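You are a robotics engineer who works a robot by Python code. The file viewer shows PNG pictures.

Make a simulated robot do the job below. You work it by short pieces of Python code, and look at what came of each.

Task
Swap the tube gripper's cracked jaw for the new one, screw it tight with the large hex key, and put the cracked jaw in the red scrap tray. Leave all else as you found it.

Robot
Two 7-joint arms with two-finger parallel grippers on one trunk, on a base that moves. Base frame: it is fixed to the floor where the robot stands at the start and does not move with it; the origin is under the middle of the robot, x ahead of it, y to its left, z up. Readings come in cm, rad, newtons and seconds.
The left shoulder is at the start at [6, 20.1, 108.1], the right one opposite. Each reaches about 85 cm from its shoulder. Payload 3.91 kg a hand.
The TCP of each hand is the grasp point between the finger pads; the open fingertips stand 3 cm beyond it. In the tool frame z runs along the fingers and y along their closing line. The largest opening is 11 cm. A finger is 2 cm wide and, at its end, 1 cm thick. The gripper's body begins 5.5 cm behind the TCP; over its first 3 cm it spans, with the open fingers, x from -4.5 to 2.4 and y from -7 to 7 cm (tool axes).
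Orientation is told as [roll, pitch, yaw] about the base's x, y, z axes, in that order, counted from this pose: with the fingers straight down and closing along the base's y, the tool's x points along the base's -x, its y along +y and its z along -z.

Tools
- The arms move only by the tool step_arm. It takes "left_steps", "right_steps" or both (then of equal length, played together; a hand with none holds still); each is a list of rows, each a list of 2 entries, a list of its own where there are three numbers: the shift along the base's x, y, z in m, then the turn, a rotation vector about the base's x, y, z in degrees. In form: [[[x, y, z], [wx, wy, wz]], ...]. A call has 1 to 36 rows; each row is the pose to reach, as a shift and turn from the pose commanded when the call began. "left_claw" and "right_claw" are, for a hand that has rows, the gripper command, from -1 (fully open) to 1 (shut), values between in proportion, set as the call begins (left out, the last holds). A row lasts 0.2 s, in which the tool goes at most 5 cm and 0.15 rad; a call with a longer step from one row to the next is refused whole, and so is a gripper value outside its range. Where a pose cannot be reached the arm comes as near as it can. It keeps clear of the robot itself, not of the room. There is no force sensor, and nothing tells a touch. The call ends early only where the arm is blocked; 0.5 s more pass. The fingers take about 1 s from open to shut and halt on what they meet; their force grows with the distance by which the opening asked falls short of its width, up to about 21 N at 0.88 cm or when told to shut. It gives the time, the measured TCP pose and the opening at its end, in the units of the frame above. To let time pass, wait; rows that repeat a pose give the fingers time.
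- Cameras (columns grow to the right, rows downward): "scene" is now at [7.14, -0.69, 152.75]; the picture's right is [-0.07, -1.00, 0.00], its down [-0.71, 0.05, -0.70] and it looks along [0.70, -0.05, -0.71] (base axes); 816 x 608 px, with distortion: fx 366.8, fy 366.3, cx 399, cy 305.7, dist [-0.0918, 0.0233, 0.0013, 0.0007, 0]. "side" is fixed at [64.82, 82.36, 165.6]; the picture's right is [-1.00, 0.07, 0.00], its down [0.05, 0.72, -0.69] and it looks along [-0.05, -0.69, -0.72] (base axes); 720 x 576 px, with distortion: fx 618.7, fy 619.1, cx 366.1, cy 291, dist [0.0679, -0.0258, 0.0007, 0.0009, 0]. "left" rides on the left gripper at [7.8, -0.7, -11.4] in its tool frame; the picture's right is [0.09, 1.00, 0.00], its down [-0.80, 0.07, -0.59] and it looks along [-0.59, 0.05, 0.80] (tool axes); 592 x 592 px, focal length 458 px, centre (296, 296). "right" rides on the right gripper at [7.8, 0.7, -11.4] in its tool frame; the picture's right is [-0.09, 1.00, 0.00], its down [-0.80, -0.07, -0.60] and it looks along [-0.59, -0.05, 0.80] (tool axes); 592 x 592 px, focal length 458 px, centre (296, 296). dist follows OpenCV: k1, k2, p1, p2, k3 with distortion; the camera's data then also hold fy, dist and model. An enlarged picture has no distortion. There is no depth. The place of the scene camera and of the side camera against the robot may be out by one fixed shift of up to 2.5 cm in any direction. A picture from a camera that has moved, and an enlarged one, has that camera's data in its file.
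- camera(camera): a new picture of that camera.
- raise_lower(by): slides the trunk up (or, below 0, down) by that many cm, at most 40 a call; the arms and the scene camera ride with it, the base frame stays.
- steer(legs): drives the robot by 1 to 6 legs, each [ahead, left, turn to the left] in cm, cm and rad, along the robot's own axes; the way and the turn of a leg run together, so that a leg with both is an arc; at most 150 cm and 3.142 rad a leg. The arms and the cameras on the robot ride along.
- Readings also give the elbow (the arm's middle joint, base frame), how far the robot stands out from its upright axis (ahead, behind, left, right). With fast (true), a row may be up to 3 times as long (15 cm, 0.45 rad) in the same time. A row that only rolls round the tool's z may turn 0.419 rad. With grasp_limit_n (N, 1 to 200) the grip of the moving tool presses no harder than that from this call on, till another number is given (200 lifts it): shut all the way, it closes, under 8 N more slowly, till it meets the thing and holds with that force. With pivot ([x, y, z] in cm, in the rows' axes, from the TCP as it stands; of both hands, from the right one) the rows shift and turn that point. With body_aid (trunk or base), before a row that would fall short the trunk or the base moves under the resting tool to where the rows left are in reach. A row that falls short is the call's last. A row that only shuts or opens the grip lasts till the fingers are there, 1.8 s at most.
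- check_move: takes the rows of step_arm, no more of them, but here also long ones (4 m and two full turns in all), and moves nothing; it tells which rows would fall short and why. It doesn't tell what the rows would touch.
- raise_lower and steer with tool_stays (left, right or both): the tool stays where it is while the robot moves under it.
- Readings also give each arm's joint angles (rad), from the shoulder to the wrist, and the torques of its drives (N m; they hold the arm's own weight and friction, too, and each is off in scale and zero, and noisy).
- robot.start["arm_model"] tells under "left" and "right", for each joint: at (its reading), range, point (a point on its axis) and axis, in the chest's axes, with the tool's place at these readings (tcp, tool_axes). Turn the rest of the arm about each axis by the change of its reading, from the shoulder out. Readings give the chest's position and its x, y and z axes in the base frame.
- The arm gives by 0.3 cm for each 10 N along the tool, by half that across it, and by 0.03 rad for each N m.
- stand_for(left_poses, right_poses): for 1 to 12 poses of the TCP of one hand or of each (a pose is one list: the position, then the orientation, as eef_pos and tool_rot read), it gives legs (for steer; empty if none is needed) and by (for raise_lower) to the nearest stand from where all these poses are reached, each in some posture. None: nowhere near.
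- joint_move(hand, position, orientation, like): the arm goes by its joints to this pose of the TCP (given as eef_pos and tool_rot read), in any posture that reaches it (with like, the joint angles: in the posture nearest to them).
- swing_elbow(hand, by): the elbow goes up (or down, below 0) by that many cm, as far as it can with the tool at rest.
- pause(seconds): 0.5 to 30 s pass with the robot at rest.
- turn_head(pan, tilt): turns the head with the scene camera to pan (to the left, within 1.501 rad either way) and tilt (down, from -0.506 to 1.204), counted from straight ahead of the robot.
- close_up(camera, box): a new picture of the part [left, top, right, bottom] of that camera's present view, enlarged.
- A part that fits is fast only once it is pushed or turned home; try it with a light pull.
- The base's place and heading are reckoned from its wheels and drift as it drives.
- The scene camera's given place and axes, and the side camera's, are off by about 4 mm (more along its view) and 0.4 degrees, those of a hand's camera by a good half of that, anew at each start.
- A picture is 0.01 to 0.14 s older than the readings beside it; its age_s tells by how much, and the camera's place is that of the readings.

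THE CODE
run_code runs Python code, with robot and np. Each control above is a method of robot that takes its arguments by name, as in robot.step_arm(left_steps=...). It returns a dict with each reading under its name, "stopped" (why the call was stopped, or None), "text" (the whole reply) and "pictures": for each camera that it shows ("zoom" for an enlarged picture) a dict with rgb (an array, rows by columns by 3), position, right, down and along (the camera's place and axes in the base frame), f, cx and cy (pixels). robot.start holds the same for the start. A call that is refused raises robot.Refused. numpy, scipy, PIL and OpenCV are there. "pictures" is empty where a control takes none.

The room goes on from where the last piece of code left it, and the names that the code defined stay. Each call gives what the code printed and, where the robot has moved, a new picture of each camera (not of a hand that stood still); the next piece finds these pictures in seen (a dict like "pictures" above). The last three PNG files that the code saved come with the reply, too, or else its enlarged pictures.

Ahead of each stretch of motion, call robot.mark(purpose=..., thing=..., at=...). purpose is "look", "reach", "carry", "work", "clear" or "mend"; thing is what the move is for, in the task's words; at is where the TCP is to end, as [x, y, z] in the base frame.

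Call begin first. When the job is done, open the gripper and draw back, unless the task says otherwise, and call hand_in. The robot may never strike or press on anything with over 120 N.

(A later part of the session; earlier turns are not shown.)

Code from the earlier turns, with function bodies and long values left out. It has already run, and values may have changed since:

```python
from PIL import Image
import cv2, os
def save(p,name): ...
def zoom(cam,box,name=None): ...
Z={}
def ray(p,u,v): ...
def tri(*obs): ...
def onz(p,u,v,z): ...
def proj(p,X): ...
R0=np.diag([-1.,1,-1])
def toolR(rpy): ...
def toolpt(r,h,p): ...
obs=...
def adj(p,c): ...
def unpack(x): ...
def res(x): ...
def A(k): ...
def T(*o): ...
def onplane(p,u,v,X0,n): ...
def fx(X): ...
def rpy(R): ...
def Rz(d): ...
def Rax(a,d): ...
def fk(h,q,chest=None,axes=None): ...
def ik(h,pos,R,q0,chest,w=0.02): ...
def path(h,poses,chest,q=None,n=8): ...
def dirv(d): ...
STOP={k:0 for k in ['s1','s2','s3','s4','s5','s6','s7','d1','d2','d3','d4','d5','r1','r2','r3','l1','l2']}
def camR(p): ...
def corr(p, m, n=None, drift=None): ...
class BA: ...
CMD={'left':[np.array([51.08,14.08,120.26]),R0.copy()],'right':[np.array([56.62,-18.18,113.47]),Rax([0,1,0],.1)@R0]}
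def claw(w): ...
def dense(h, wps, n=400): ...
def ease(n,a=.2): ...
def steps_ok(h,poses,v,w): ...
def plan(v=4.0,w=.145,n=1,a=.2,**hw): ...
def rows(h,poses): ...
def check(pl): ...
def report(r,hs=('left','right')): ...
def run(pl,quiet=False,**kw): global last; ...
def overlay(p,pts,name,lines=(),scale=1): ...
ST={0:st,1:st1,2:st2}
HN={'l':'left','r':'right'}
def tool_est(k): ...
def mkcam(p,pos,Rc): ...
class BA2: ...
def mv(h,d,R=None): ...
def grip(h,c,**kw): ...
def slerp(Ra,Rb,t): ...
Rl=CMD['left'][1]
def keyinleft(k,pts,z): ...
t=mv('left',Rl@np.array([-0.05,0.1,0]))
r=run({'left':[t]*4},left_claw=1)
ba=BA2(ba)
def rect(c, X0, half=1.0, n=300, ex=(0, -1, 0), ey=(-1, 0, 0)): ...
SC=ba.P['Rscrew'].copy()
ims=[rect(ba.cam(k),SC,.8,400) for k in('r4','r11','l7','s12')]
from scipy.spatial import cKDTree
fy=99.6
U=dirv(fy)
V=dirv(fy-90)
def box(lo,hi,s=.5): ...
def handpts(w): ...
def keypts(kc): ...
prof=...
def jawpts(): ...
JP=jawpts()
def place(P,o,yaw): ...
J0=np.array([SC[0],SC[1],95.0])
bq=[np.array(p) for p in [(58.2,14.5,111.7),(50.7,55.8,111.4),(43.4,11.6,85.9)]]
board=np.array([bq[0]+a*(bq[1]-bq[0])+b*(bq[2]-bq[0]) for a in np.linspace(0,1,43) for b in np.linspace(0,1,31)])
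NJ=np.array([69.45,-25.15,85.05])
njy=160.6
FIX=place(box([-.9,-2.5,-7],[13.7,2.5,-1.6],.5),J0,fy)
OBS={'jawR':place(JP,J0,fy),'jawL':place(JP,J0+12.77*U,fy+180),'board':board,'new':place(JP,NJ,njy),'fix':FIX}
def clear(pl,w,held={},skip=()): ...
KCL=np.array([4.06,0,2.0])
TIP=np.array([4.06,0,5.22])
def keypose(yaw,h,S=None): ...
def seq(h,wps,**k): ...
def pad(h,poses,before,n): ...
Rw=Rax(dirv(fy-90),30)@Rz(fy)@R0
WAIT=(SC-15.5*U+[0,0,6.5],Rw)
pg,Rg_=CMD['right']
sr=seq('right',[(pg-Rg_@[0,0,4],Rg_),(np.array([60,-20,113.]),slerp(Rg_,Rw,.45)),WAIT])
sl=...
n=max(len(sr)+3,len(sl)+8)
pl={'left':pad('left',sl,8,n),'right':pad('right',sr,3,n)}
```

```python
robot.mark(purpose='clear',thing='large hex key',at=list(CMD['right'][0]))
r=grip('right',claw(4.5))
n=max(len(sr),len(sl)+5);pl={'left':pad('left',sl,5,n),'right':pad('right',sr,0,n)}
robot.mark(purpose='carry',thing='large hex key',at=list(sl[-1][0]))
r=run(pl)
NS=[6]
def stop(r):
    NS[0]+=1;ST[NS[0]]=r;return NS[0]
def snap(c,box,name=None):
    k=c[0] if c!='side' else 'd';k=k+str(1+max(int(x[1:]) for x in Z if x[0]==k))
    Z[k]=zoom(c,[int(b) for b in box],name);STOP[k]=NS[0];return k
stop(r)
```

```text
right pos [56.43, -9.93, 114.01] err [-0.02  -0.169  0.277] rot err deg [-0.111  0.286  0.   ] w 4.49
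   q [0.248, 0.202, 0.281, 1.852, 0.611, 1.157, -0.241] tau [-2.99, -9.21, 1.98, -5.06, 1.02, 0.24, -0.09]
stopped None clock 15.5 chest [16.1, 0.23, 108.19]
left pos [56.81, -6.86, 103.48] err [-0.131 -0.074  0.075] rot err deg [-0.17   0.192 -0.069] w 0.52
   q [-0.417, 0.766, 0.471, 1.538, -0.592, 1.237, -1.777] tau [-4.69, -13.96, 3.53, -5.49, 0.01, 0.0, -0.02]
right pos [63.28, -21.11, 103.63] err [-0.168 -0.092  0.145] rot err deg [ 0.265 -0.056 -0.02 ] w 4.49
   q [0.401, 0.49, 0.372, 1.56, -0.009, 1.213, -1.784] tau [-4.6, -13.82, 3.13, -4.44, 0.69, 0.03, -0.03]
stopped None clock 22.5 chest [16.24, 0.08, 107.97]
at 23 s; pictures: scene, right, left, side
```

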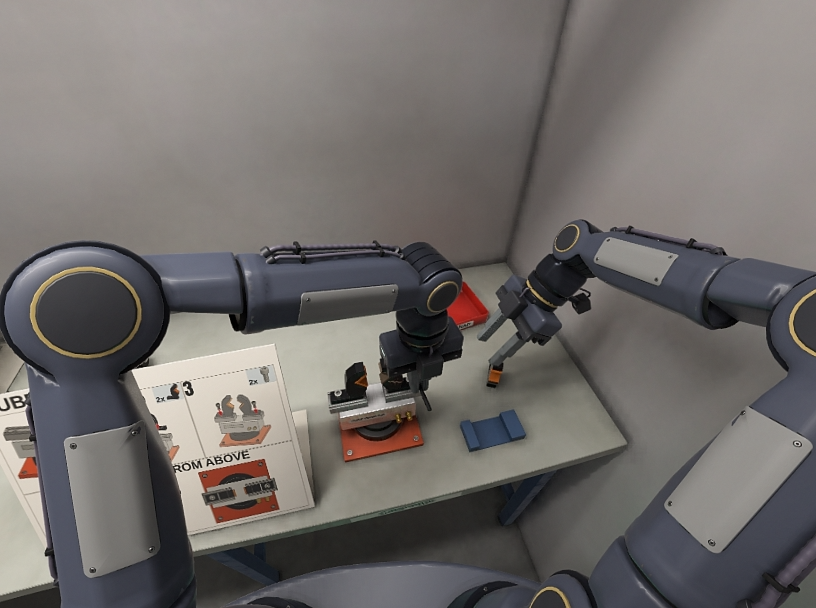

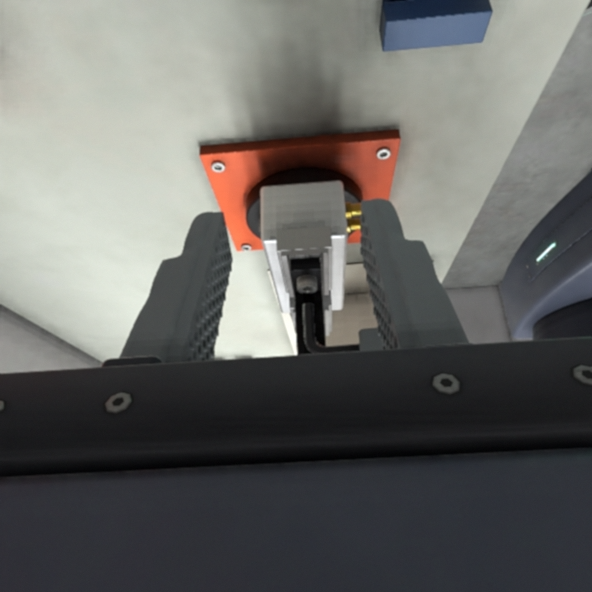

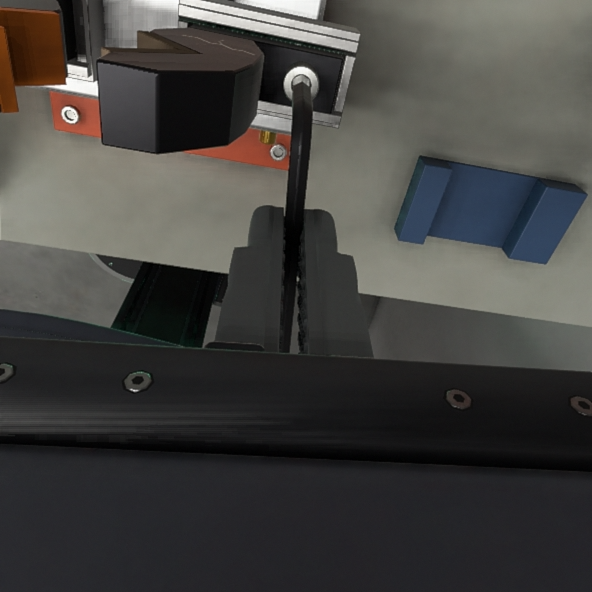

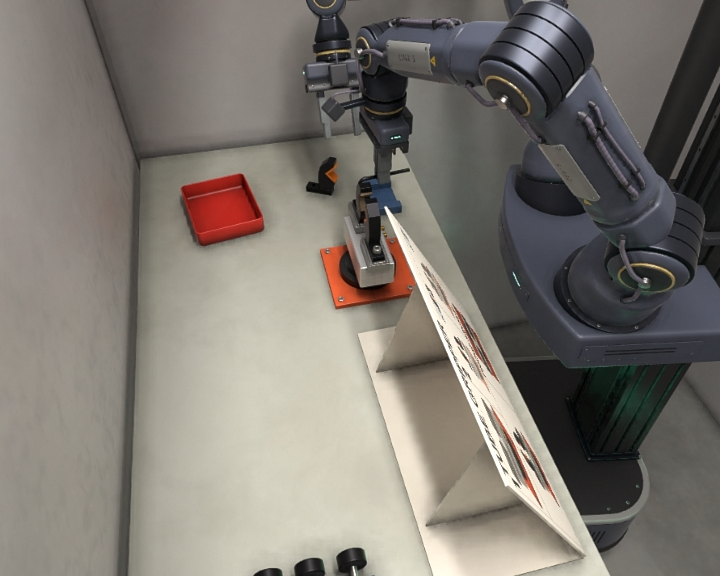

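```python
LB=[252,35,352,135];RB=[265,255,365,355]
kl=snap('left',LB);kr=snap('right',RB)
def bright(rgb,g=.55): return (255*(rgb/255.)**g).astype(np.uint8)
def show2(kl,kr,name='a.png',g=.6):
    a=bright(Z[kl]['rgb'],.8);b=bright(Z[kr]['rgb'],g)[::-1,::-1]
    Image.fromarray(np.hstack([a,b])).save(name)
Image.fromarray(bright(Z[kl]['rgb'],.8)).save('a.png');Image.fromarray(bright(Z[kr]['rgb'],.5)).save('b.png');print(kl,kr,Z[kl]['f'],Z[kr]['f'])
```

```text
l10 r14 2713.2 2713.2
at 23 s; pictures: a.png, b.png
```

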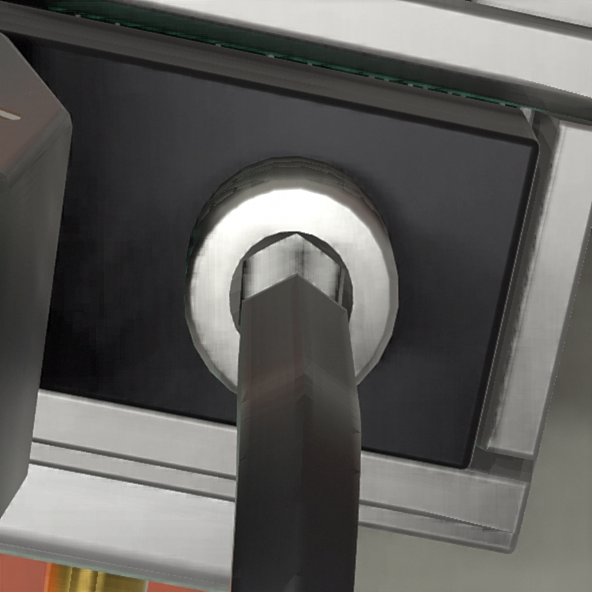

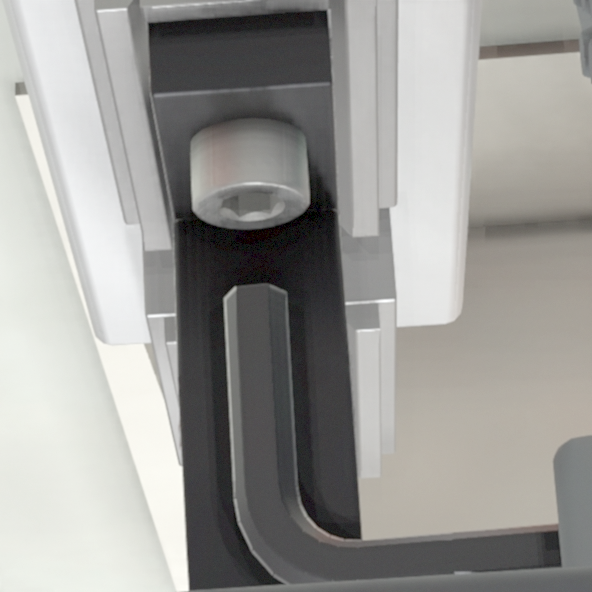

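```python
cl,cr=ba.cam(kl),ba.cam(kr);pt,Rt=ba.tool(kl)
Xs,e=tri((cl,292,293),(cr,250.5,206));print('screw',Xs,e)
Xv,e=tri((cl,296,274),(cr,223,297));print('tip vertex',Xv,e,'tool',Rt.T@(Xv-pt))
zs=onplane(cr,250.5,206,Xs,U)[2];zt=onplane(cr,255.5,295.5,Xs,U)
print('gap',zt[2]-zs, 'v offset by right cam',(zt-onplane(cr,250.5,206,Xs,U))@V)
print('short arm in right cam',[onplane(cr,*a,Xs,U) for a in [(255.5,295.5),(265,480)]])
for a in [(296,274),(241,301),(347,311)]:
    X=onz(cl,*a,Xs[2]+zt[2]-zs);print(a,Rt.T@(X-pt))
print('screw in tool',Rt.T@(onz(cl,292,293,Xs[2])-pt))
def circ(c,X,rad,n=48): return [np.array(X)+rad*dirv(a) for a in np.linspace(0,360,n+1)]
def hexa(X,yaw,rad=.346): return [np.array(X)+rad*dirv(yaw+60*i) for i in range(7)]
Xc=onz(cl,292,293,Xs[2])
overlay(cl,[Xc],'a.png',[circ(cl,Xc,.63),circ(cl,Xc,.385),hexa(Xc-[0,0,.05],15,.36)],2)
```

```text
screw [60.839 -5.817 97.149] [0.0, 0.0]
tip vertex [61.165 -5.713 98.208] [0.02, 0.02] tool [ 4.503 -0.017  5.21 ]
gap 1.081243953658472 v offset by right cam 0.0006552358943219144
short arm in right cam [array([60.835, -5.818, 98.231]), array([ 60.845,  -5.816, 100.366])]
(296, 274) [ 4.489 -0.021  5.188]
(241, 301) [ 4.322 -0.319  5.188]
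(347, 311) [4.32  0.285 5.189]
screw in tool [ 4.171 -0.002  6.27 ]
at 23 s; pictures: a.png
```

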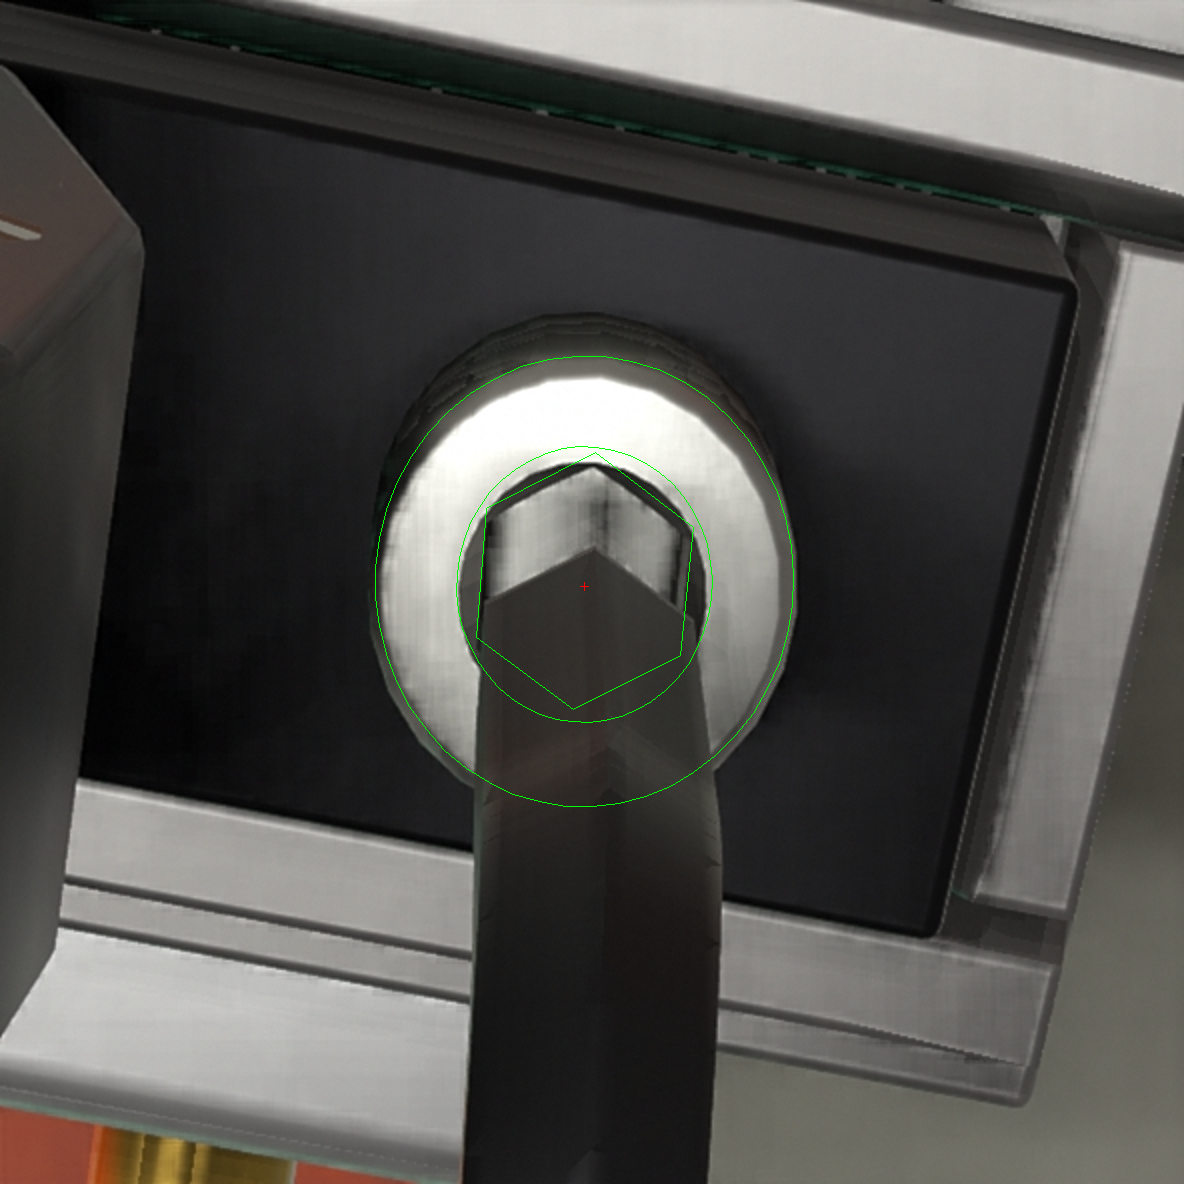

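```python
TIP=np.array([4.145,-.018,5.19])
t=mv('left',CMD['left'][1]@np.array([0,.015,0])+[0,0,-.95])
robot.mark(purpose='work',thing='large hex key into the screw',at=list(t[0]-[0,0,.5]))
r=run(plan(v=.4,left=[t]));stop(r)
def look2(name='a.png'):
    global kl,kr
    kl=snap('left',LB);kr=snap('right',RB)
    Image.fromarray(np.hstack([bright(Z[kl]['rgb'],.8),bright(Z[kr]['rgb'],.5)])).save(name)
look2()
```

```text
left pos [56.81, -6.91, 102.6] err [-0.135 -0.11   0.145] rot err deg [-0.17   0.192 -0.069] w 0.52
   q [-0.415, 0.778, 0.464, 1.552, -0.6, 1.215, -1.768] tau [-4.1, -13.55, 3.26, -5.7, -0.08, -0.06, -0.05]
stopped None clock 23.5 chest [16.24, 0.08, 107.97]
at 24 s; pictures: scene, left, side, a.png
```

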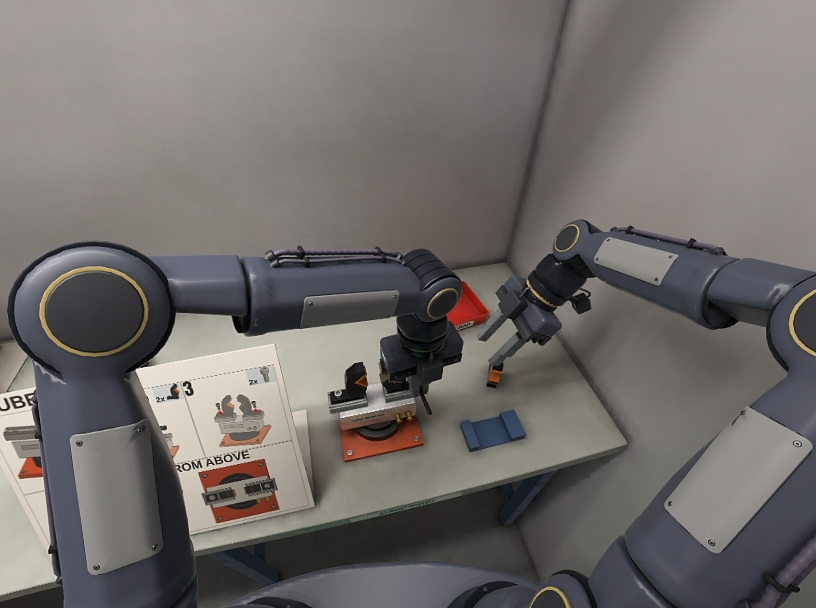

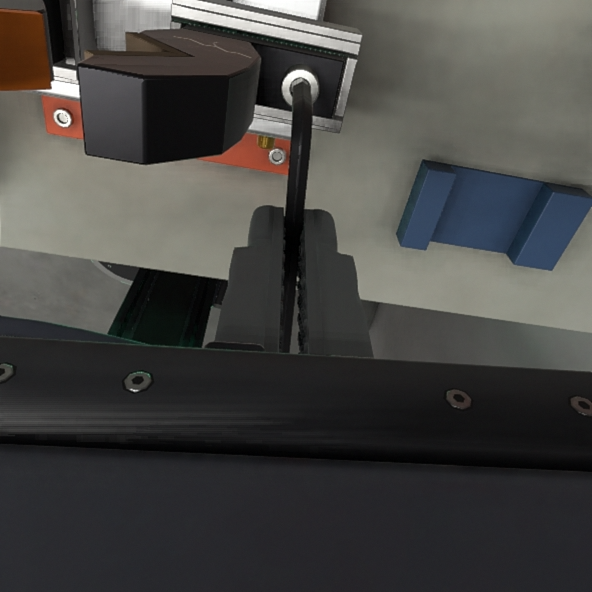

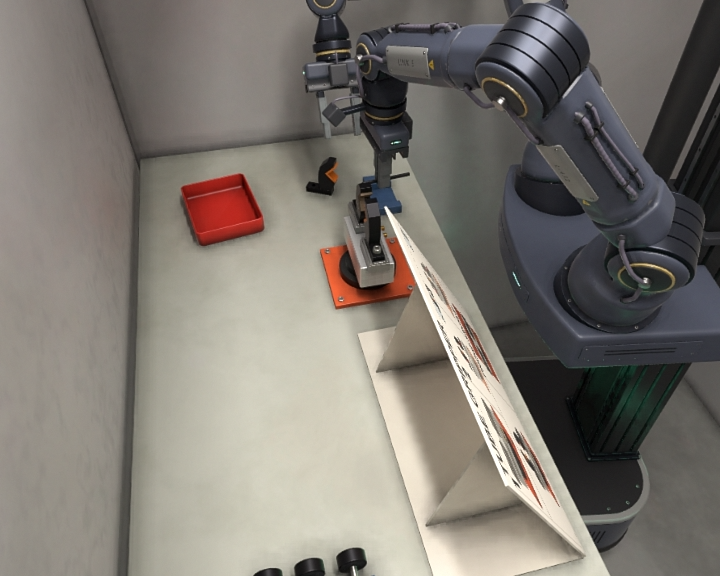

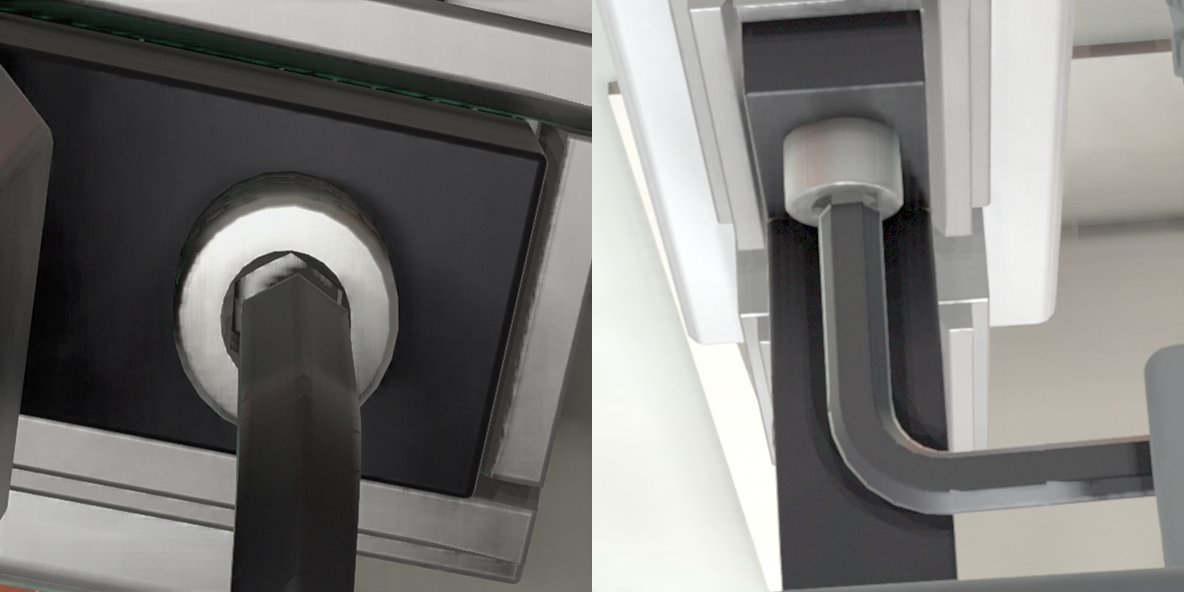

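```python
from scipy.ndimage import map_coordinates, gaussian_filter, gaussian_filter1d
def projN(c,X):
    X=X-c['position'];z=X@c['along'];return np.stack([c['cx']+c['f']*(X@c['right'])/z,c['cy']+c['f']*(X@c['down'])/z],-1)
def gray(c): return gaussian_filter(c['rgb'].astype(float).mean(2),1.0)
def samp(g,uv): return map_coordinates(g,[uv[...,1],uv[...,0]],order=1,mode='nearest')
def tcam(k): return mkcam(Z[k],*ba.mount(HN[k[0]]))
def rimfit(k,z,guess=(4.145,-.018),R=.615,Ri=.378):
    c=tcam(k);g=gray(c);ang=np.radians(np.arange(-135,136,5));best=None
    def score(x,y,R):
        e=np.c_[np.cos(ang),np.sin(ang),0*ang];ce=np.array([x,y,z])
        s=np.minimum(samp(g,projN(c,ce+e*(R-.02)))-samp(g,projN(c,ce+e*(R+.02))),60).mean()
        m=np.abs(ang)<np.radians(75)
        s+=.6*np.minimum(samp(g,projN(c,ce+e[m]*(Ri+.015)))-samp(g,projN(c,ce+e[m]*(Ri-.015))),60).mean()
        return s
    x,y=guess
    for st_,n in((.03,8),(.006,6)):
        S=[(score(x+i*st_,y+j*st_,R),x+i*st_,y+j*st_) for i in range(-n,n+1) for j in range(-n,n+1)]
        s,x,y=max(S)
    return np.array([x,y]),s
def tipfit(k,z=5.19):
    c=tcam(k);g=gray(c)
    def score(x,y):
        s=0
        for sg in(-1,1):
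            a=np.array([x+.346,y,z]);b=np.array([x+.173,y+sg*.3,z]);n=np.array([.866,sg*.5,0]);P=a+np.linspace(.1,.9,12)[:,None]*(b-a)
            s+=np.minimum(np.abs(samp(g,projN(c,P+.012*n))-samp(g,projN(c,P-.012*n))),40).mean()
            P=np.array([x,y+sg*.3,z])+np.linspace(-.5,-.1,10)[:,None]*[1,0,0];n=np.array([0,sg,0])
            s+=np.minimum(np.abs(samp(g,projN(c,P+.012*n))-samp(g,projN(c,P-.012*n))),40).mean()
        return s
    S=[(score(TIP[0]+i*.006,TIP[1]+j*.006),TIP[0]+i*.006,TIP[1]+j*.006) for i in range(-8,9) for j in range(-8,9)]
    s,x,y=max(S);return np.array([x,y]),s
def topview(k,z,cen=None,half=.9,n=500,marks=True):
    c=tcam(k);X0=np.array([TIP[0],TIP[1],z]);im=bright(rect(c,X0,half,n,(0,1,0),(-1,0,0)),.8).copy();s=(n-1)/(2*half)
    px=lambda p:(int(round(16*((p[1]-X0[1])*s+(n-1)/2))),int(round(16*(-(p[0]-X0[0])*s+(n-1)/2))))
    if cen is not None:
        for R in(.615,.378): cv2.circle(im,px(cen),int(16*R*s),(0,255,0),1,cv2.LINE_AA,4)
    return im
ims=[]
for k,z in(('l10',6.27),(kl,5.19+.1)):
    cen,s=rimfit(k,z);print(k,'rim',cen,s,'tip',tipfit(k));ims.append(topview(k,z,cen))
Image.fromarray(np.hstack(ims)).save('a.png')
cr=ba.cam(kr);a=onplane(cr,250.5,206,SC,U);b=onplane(cr,258.5,212.5,SC,U);print('gap',(b-a)[2],'v',(b-a)@V)
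```

```text
l10 rim [4.133 0.012] 87.1849846607225 tip (array([4.151, 0.   ]), np.float64(104.20237139075287))
l11 rim [ 4.205 -0.042] 86.00050977638948 tip (array([ 4.193, -0.006]), np.float64(72.8697255560999))
gap 0.08617578989112928 v -0.08530755353001246
at 24 s; pictures: a.png
```

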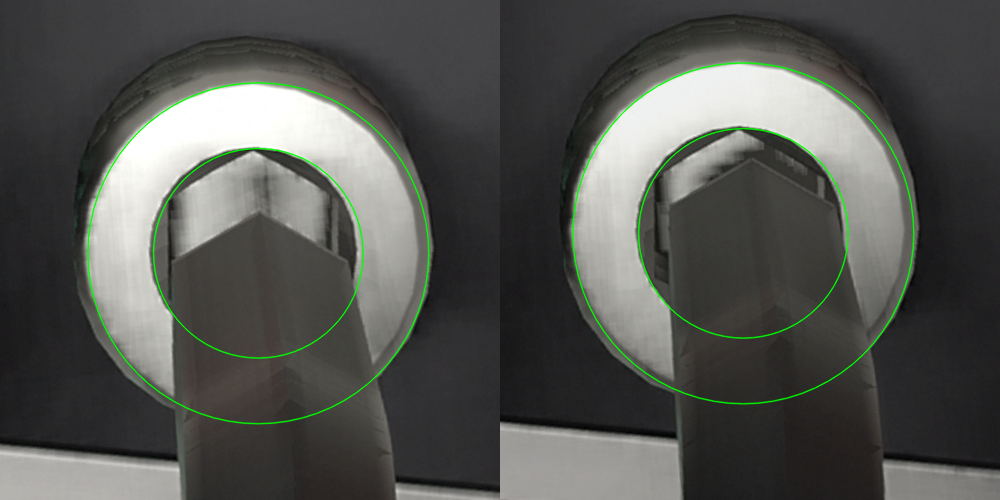

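```python
TIP=np.array([4.15,0.0,5.19])
Rl=CMD['left'][1];d=Rl@np.array([.07,-.042,0])
r=run({'left':[mv('left',d),mv('left',d+[0,0,-.1]),mv('left',d+[0,0,-.22])]});stop(r);look2()
print(rimfit(kl,5.19-.12))
```

```text
left pos [56.85, -6.76, 102.27] err [-0.152 -0.018  0.035] rot err deg [-0.096 -0.085  0.103] w 0.52
   q [-0.417, 0.78, 0.461, 1.557, -0.607, 1.206, -1.763] tau [-4.51, -13.9, 2.72, -5.04, -0.25, -0.14, 0.02]
stopped None clock 24.7 chest [16.22, 0.08, 107.97]
(array([ 4.121, -0.006]), np.float64(88.75929697375699))
at 25 s; pictures: scene, side, a.png
```

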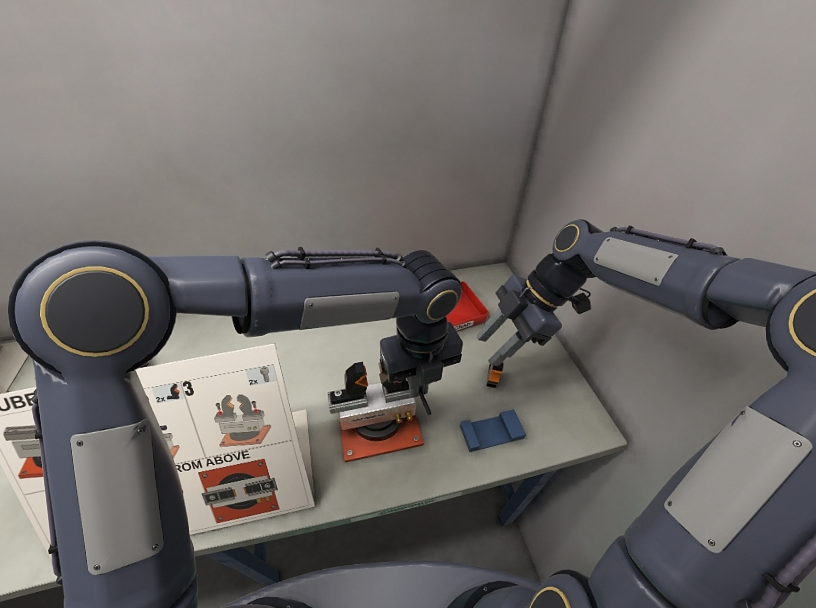

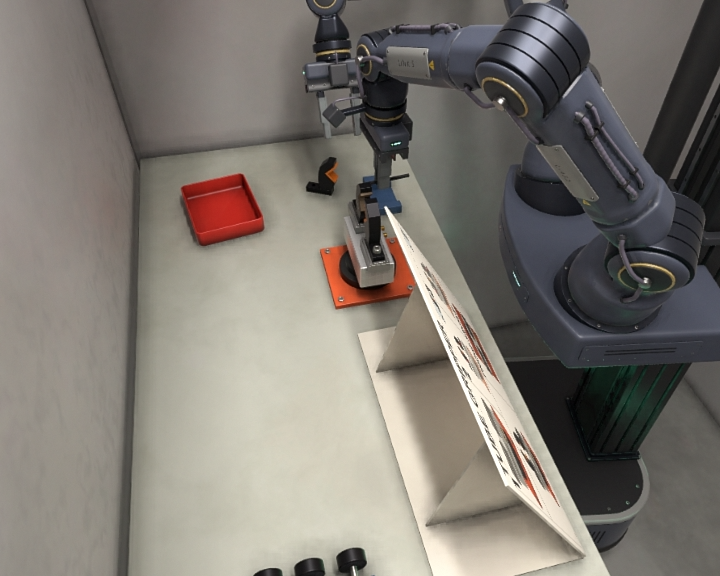

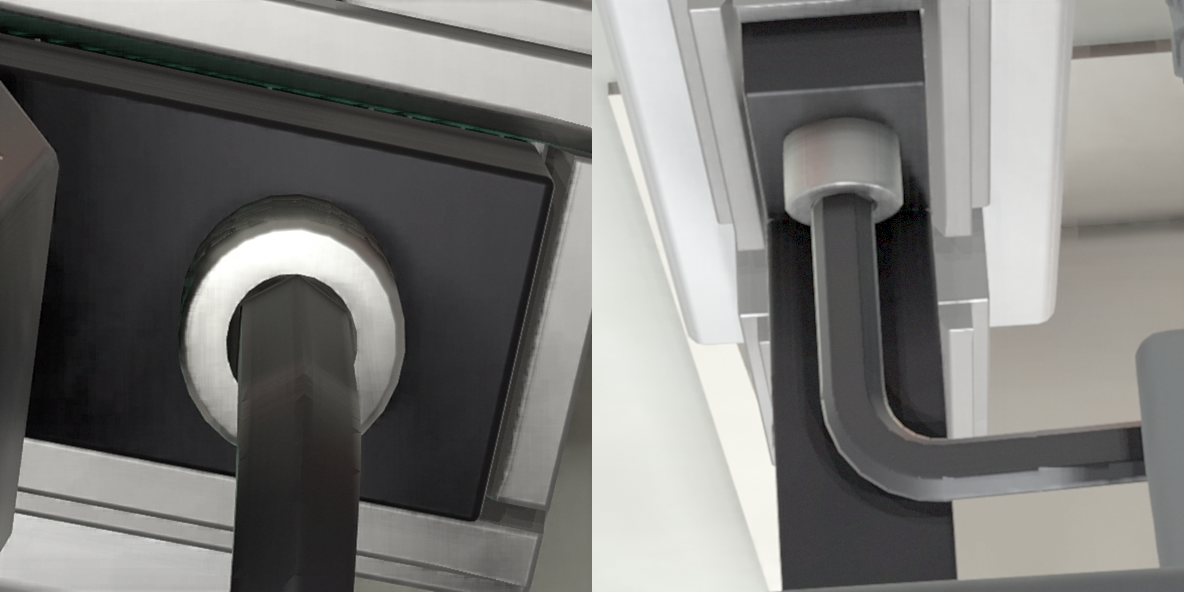

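```python
r=run(plan(v=.17,left=[mv('left',[0,0,-.33])]));stop(r);look2()
print(rimfit(kl,5.19-.4))
```

```text
left pos [56.82, -6.8, 102.22] err [-0.182 -0.058  0.315] rot err deg [ 0.004 -0.236  0.103] w 0.53
   q [-0.419, 0.782, 0.459, 1.557, -0.609, 1.203, -1.759] tau [-3.01, -10.88, 1.07, -4.46, -0.73, -0.49, -0.02]
stopped None clock 25.3 chest [16.06, 0.02, 108.08]
(array([ 4.181, -0.036]), np.float64(90.13739250450833))
at 25 s; pictures: scene, side, a.png
```

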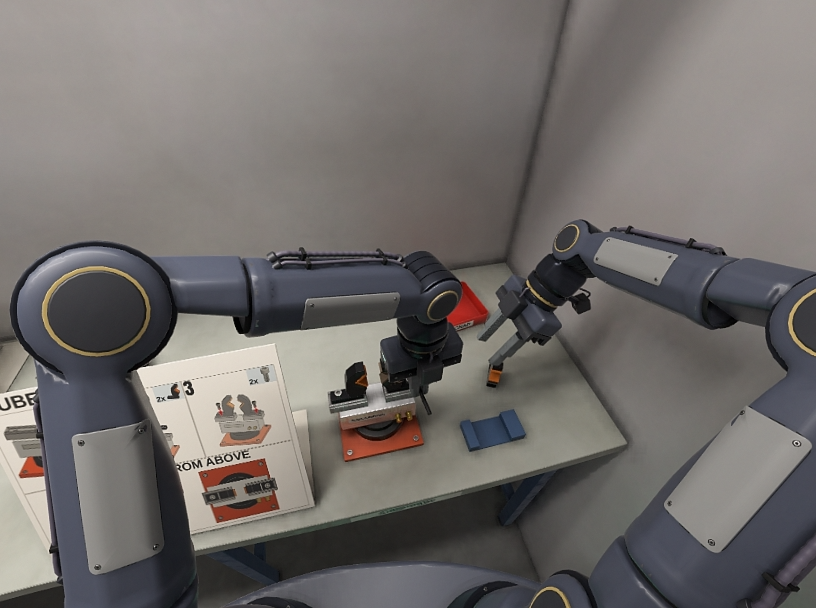

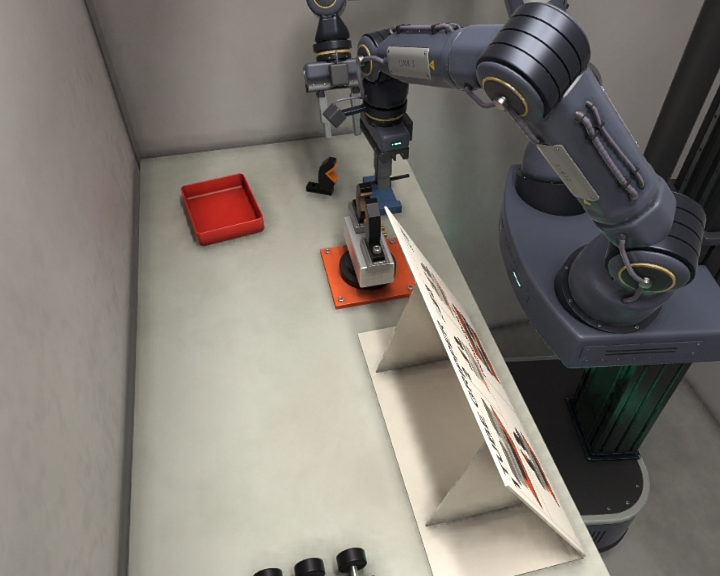

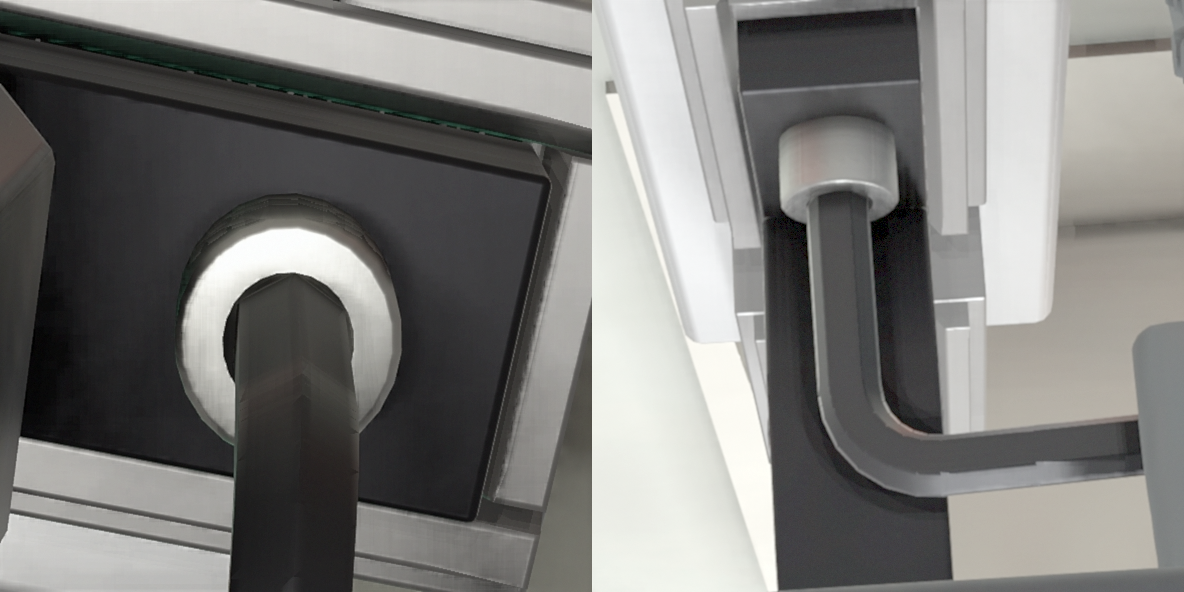

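```python
def tipof(h='left'): return CMD[h][0]+CMD[h][1]@TIP
def turned(deg,d=(0,0,0),base=None):
    p,R=CMD['left'] if base is None else base
    T0=p+R@TIP;R2=Rz(deg)@R;return T0+np.array(d,float)-R2@TIP,R2
d=CMD['left'][1]@np.array([.012,-.02,0])
r=run({'left':[turned(1,d+[0,0,.03]),turned(2,d+[0,0,.03]),turned(3,d+[0,0,.03])]});stop(r);look2()
print(rimfit(kl,5.19-.4))
```

```text
left pos [56.9, -7.03, 101.98] err [-0.17  -0.102  0.045] rot err deg [ 0.112  0.398 -0.09 ] w 0.52
   q [-0.424, 0.791, 0.449, 1.546, -0.597, 1.208, -1.721] tau [-3.05, -14.93, 1.98, -5.86, -0.93, -0.06, 0.04]
stopped None clock 26.3 chest [16.19, 0.04, 108.04]
(array([4.151, 0.006]), np.float64(86.08365563345924))
at 26 s; pictures: scene, side, a.png
```

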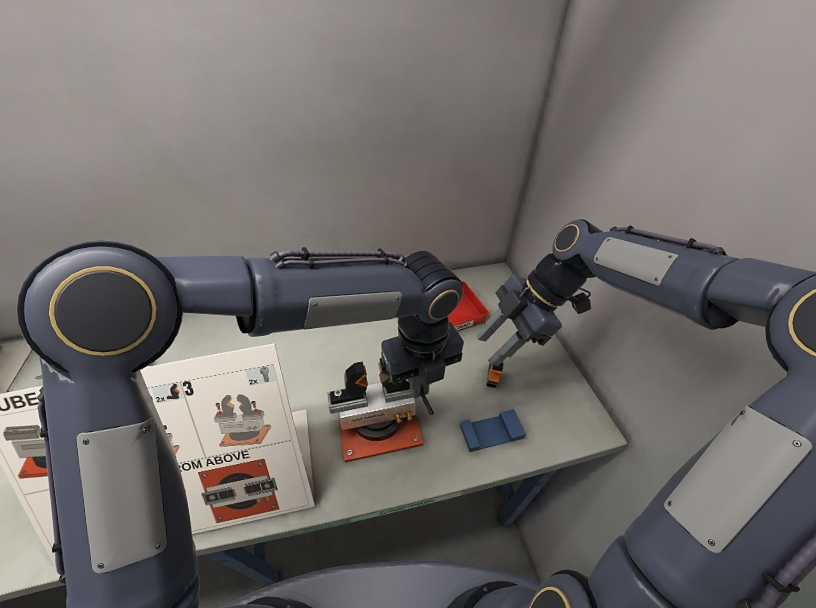

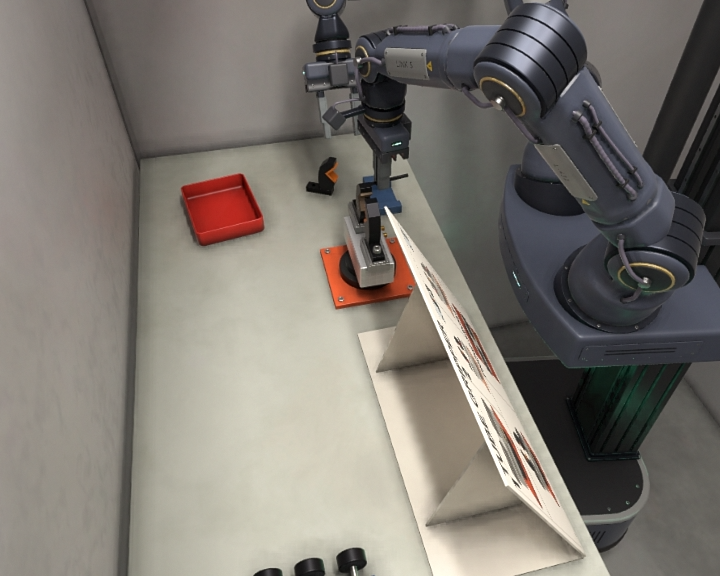

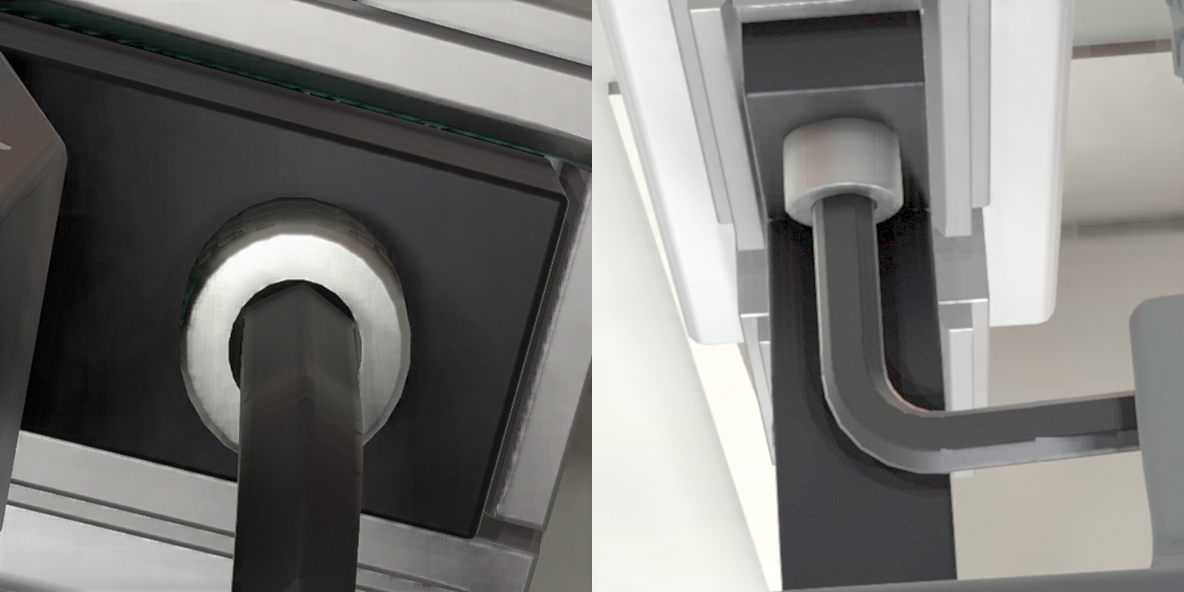

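```python
def yawof(R): return np.degrees(np.arctan2(-R[1,0],-R[0,0]))
def arc(deg,rise=0,w=.145,a=.2,d=(0,0,0)):
    base=[CMD['left'][0].copy(),CMD['left'][1].copy()]
    return plan(w=w,a=a,left=lambda t:turned(deg*t,np.array(d)*t+[0,0,rise*t],base))
IN0=[CMD['left'][0].copy(),CMD['left'][1].copy()];print(yawof(IN0[1]),tipof())
robot.mark(purpose='work',thing='screw of the cracked jaw',at=list(turned(15)[0]))
r=run(arc(15,.005,w=.06));stop(r);look2()
```

```text
-162.0 [61.017 -5.645 96.745]
left pos [57.39, -7.95, 102.03] err [-0.146 -0.045  0.09 ] rot err deg [-0.011  0.334 -0.251] w 0.52
   q [-0.473, 0.805, 0.393, 1.51, -0.56, 1.201, -1.485] tau [-3.89, -15.07, 1.97, -6.59, -0.74, -0.28, 0.05]
stopped None clock 27.7 chest [16.2, 0.04, 108.05]
at 28 s; pictures: scene, left, side, a.png
```

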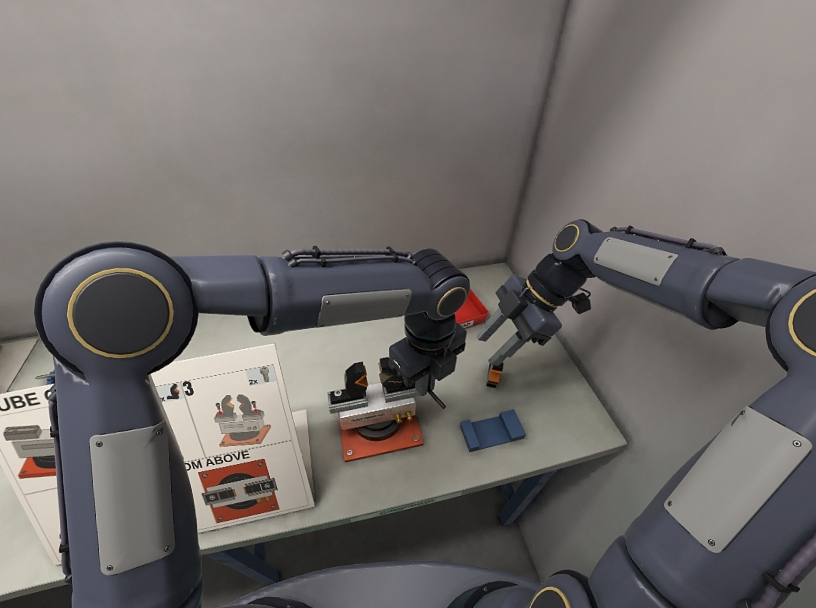

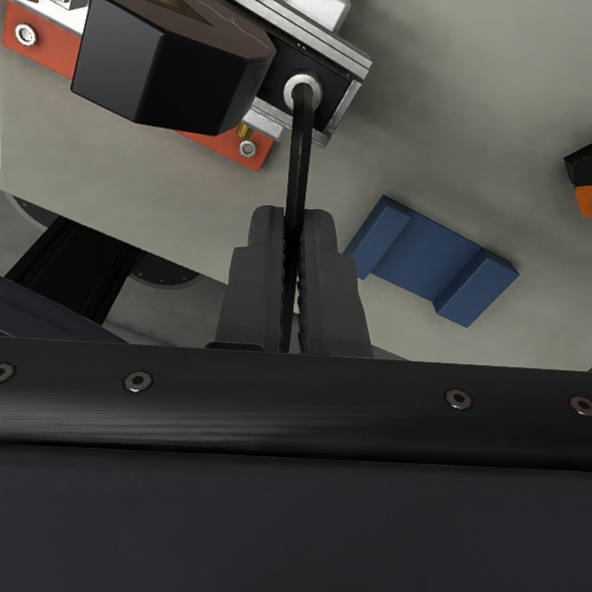

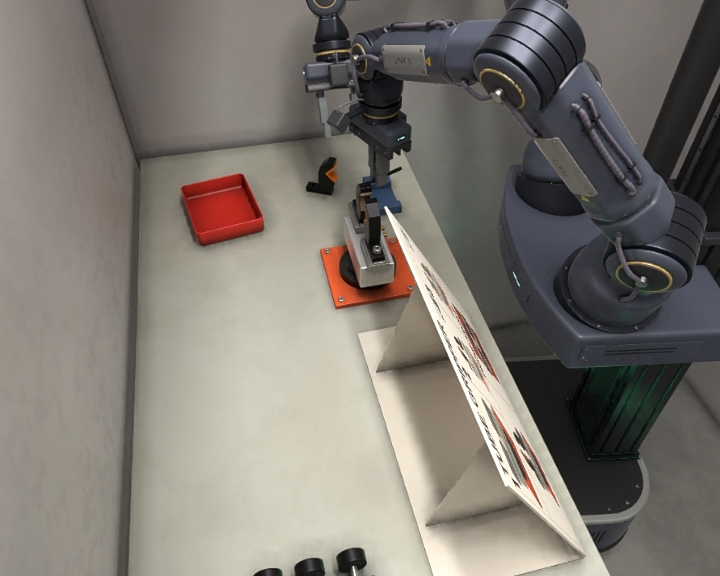

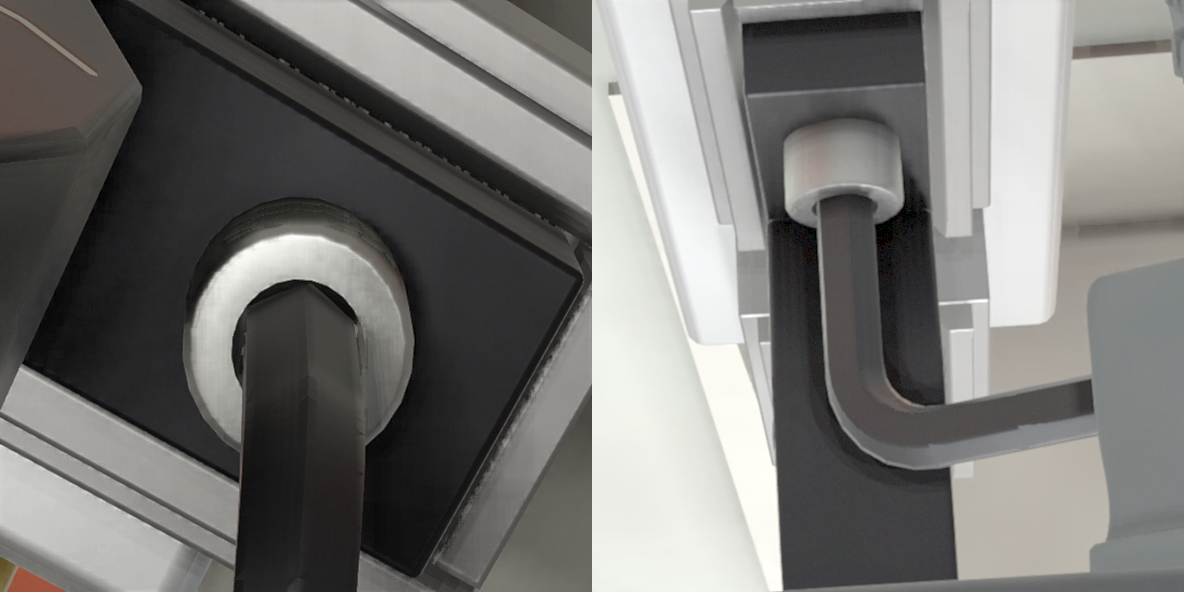

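```python
KR0=kr
t=arc(117,117/360*.125)
robot.mark(purpose='work',thing='screw of the cracked jaw',at=list(t['left'][-1][0]))
r=run(t);stop(r);look2()
print(rimfit(kl,5.19-.43))
def shift(ka,kb,box,search=25):
    a=cv2.cvtColor(Z[ka]['rgb'],cv2.COLOR_RGB2GRAY).astype(np.float32);b=cv2.cvtColor(Z[kb]['rgb'],cv2.COLOR_RGB2GRAY).astype(np.float32)
    l,t,rr,bb=box;T_=a[t:bb,l:rr];l0,t0=max(0,l-search),max(0,t-search);S=b[t0:bb+search,l0:rr+search]
    m=cv2.matchTemplate(S,T_,cv2.TM_CCOEFF_NORMED);_,v,_,(x,y)=cv2.minMaxLoc(m)
    def sub(p,q,s): return .5*(p-s)/(p-2*q+s)
    dx=sub(m[y,x-1],m[y,x],m[y,x+1]) if 0<x<m.shape[1]-1 else 0;dy=sub(m[y-1,x],m[y,x],m[y+1,x]) if 0<y<m.shape[0]-1 else 0
    return np.array([x+dx+l0-l,y+dy+t0-t]),round(v,2)
print('foot',shift('r14',kr,(130,30,350,105)),'head',shift('r14',kr,(186,150,316,192),60))
```

```text
left pos [64.52, -7.97, 102.07] err [-0.091 -0.25   0.089] rot err deg [0.214 0.141 0.149] w 0.52
   q [-0.682, 0.901, -0.077, 1.246, -0.239, 1.216, 0.215] tau [-4.53, -16.22, 0.61, -7.11, -0.5, -0.41, -0.01]
stopped None clock 31.4 chest [16.21, 0.03, 108.05]
(array([ 4.181, -0.042]), np.float64(61.823132202888615))
foot (array([ 1.148, -1.402], dtype=float32), 0.97) head (array([1.611, 0.935], dtype=float32), 0.92)
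at 31 s; pictures: scene, left, side, a.png
```

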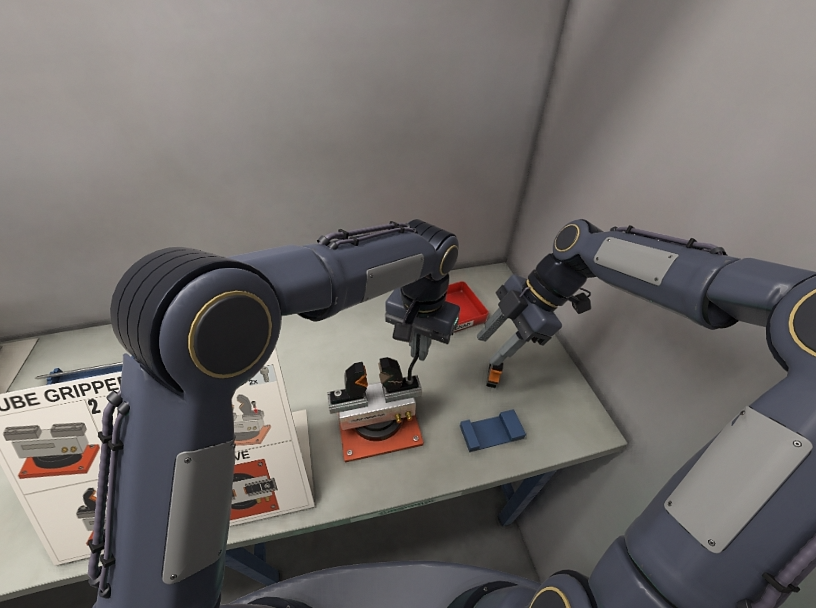

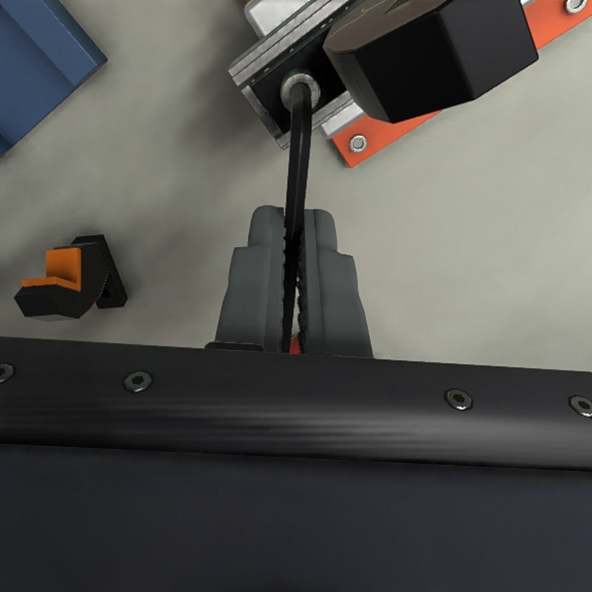

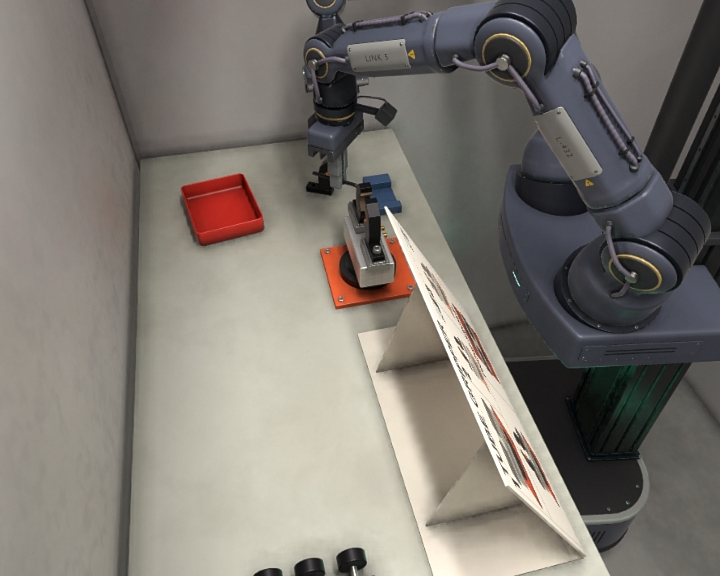

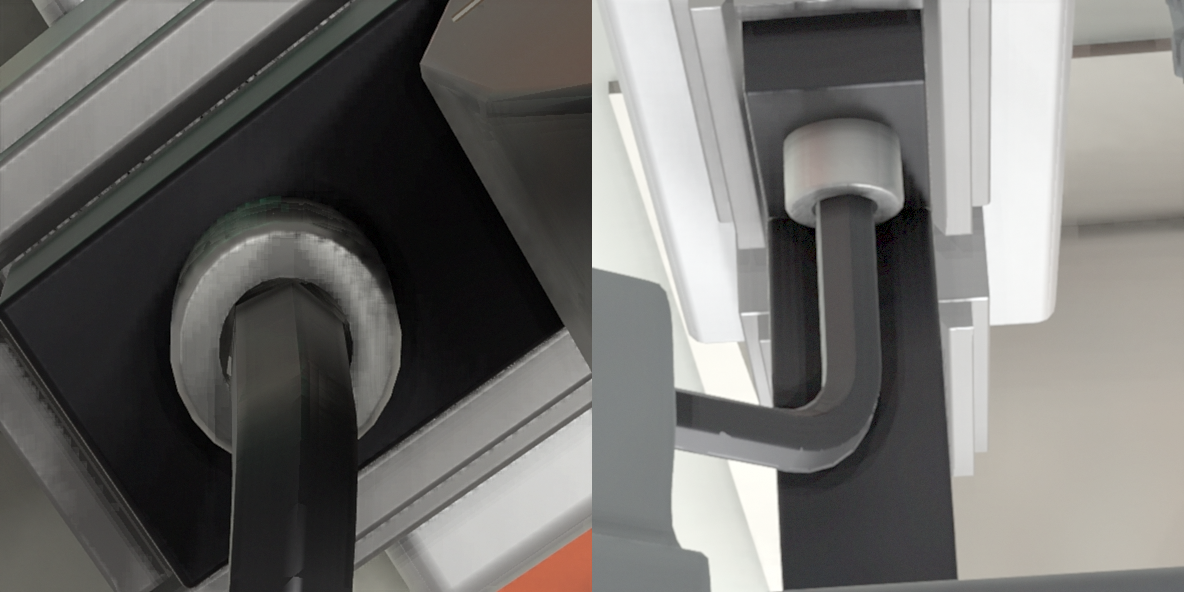

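```python
KCL=np.array([4.15,0,1.98])
for y in(-215,-208,-202,-196,32,38,44,50):
    p,R=keypose(y,-.44);Q=np.vstack([handpts(.52),keypts(KCL)[keypts(KCL)[:,0]<3.5]])@R.T+p
    print(y,round(cKDTree(Q).query(OBS['jawR'][OBS['jawR'][:,2]>96.5])[0].min(),2))
```

```text
-215 0.07
-208 0.21
-202 0.5
-196 0.67
32 0.76
38 0.59
44 0.4
50 0.08
at 31 s; pictures: none, as the robot has not moved
```

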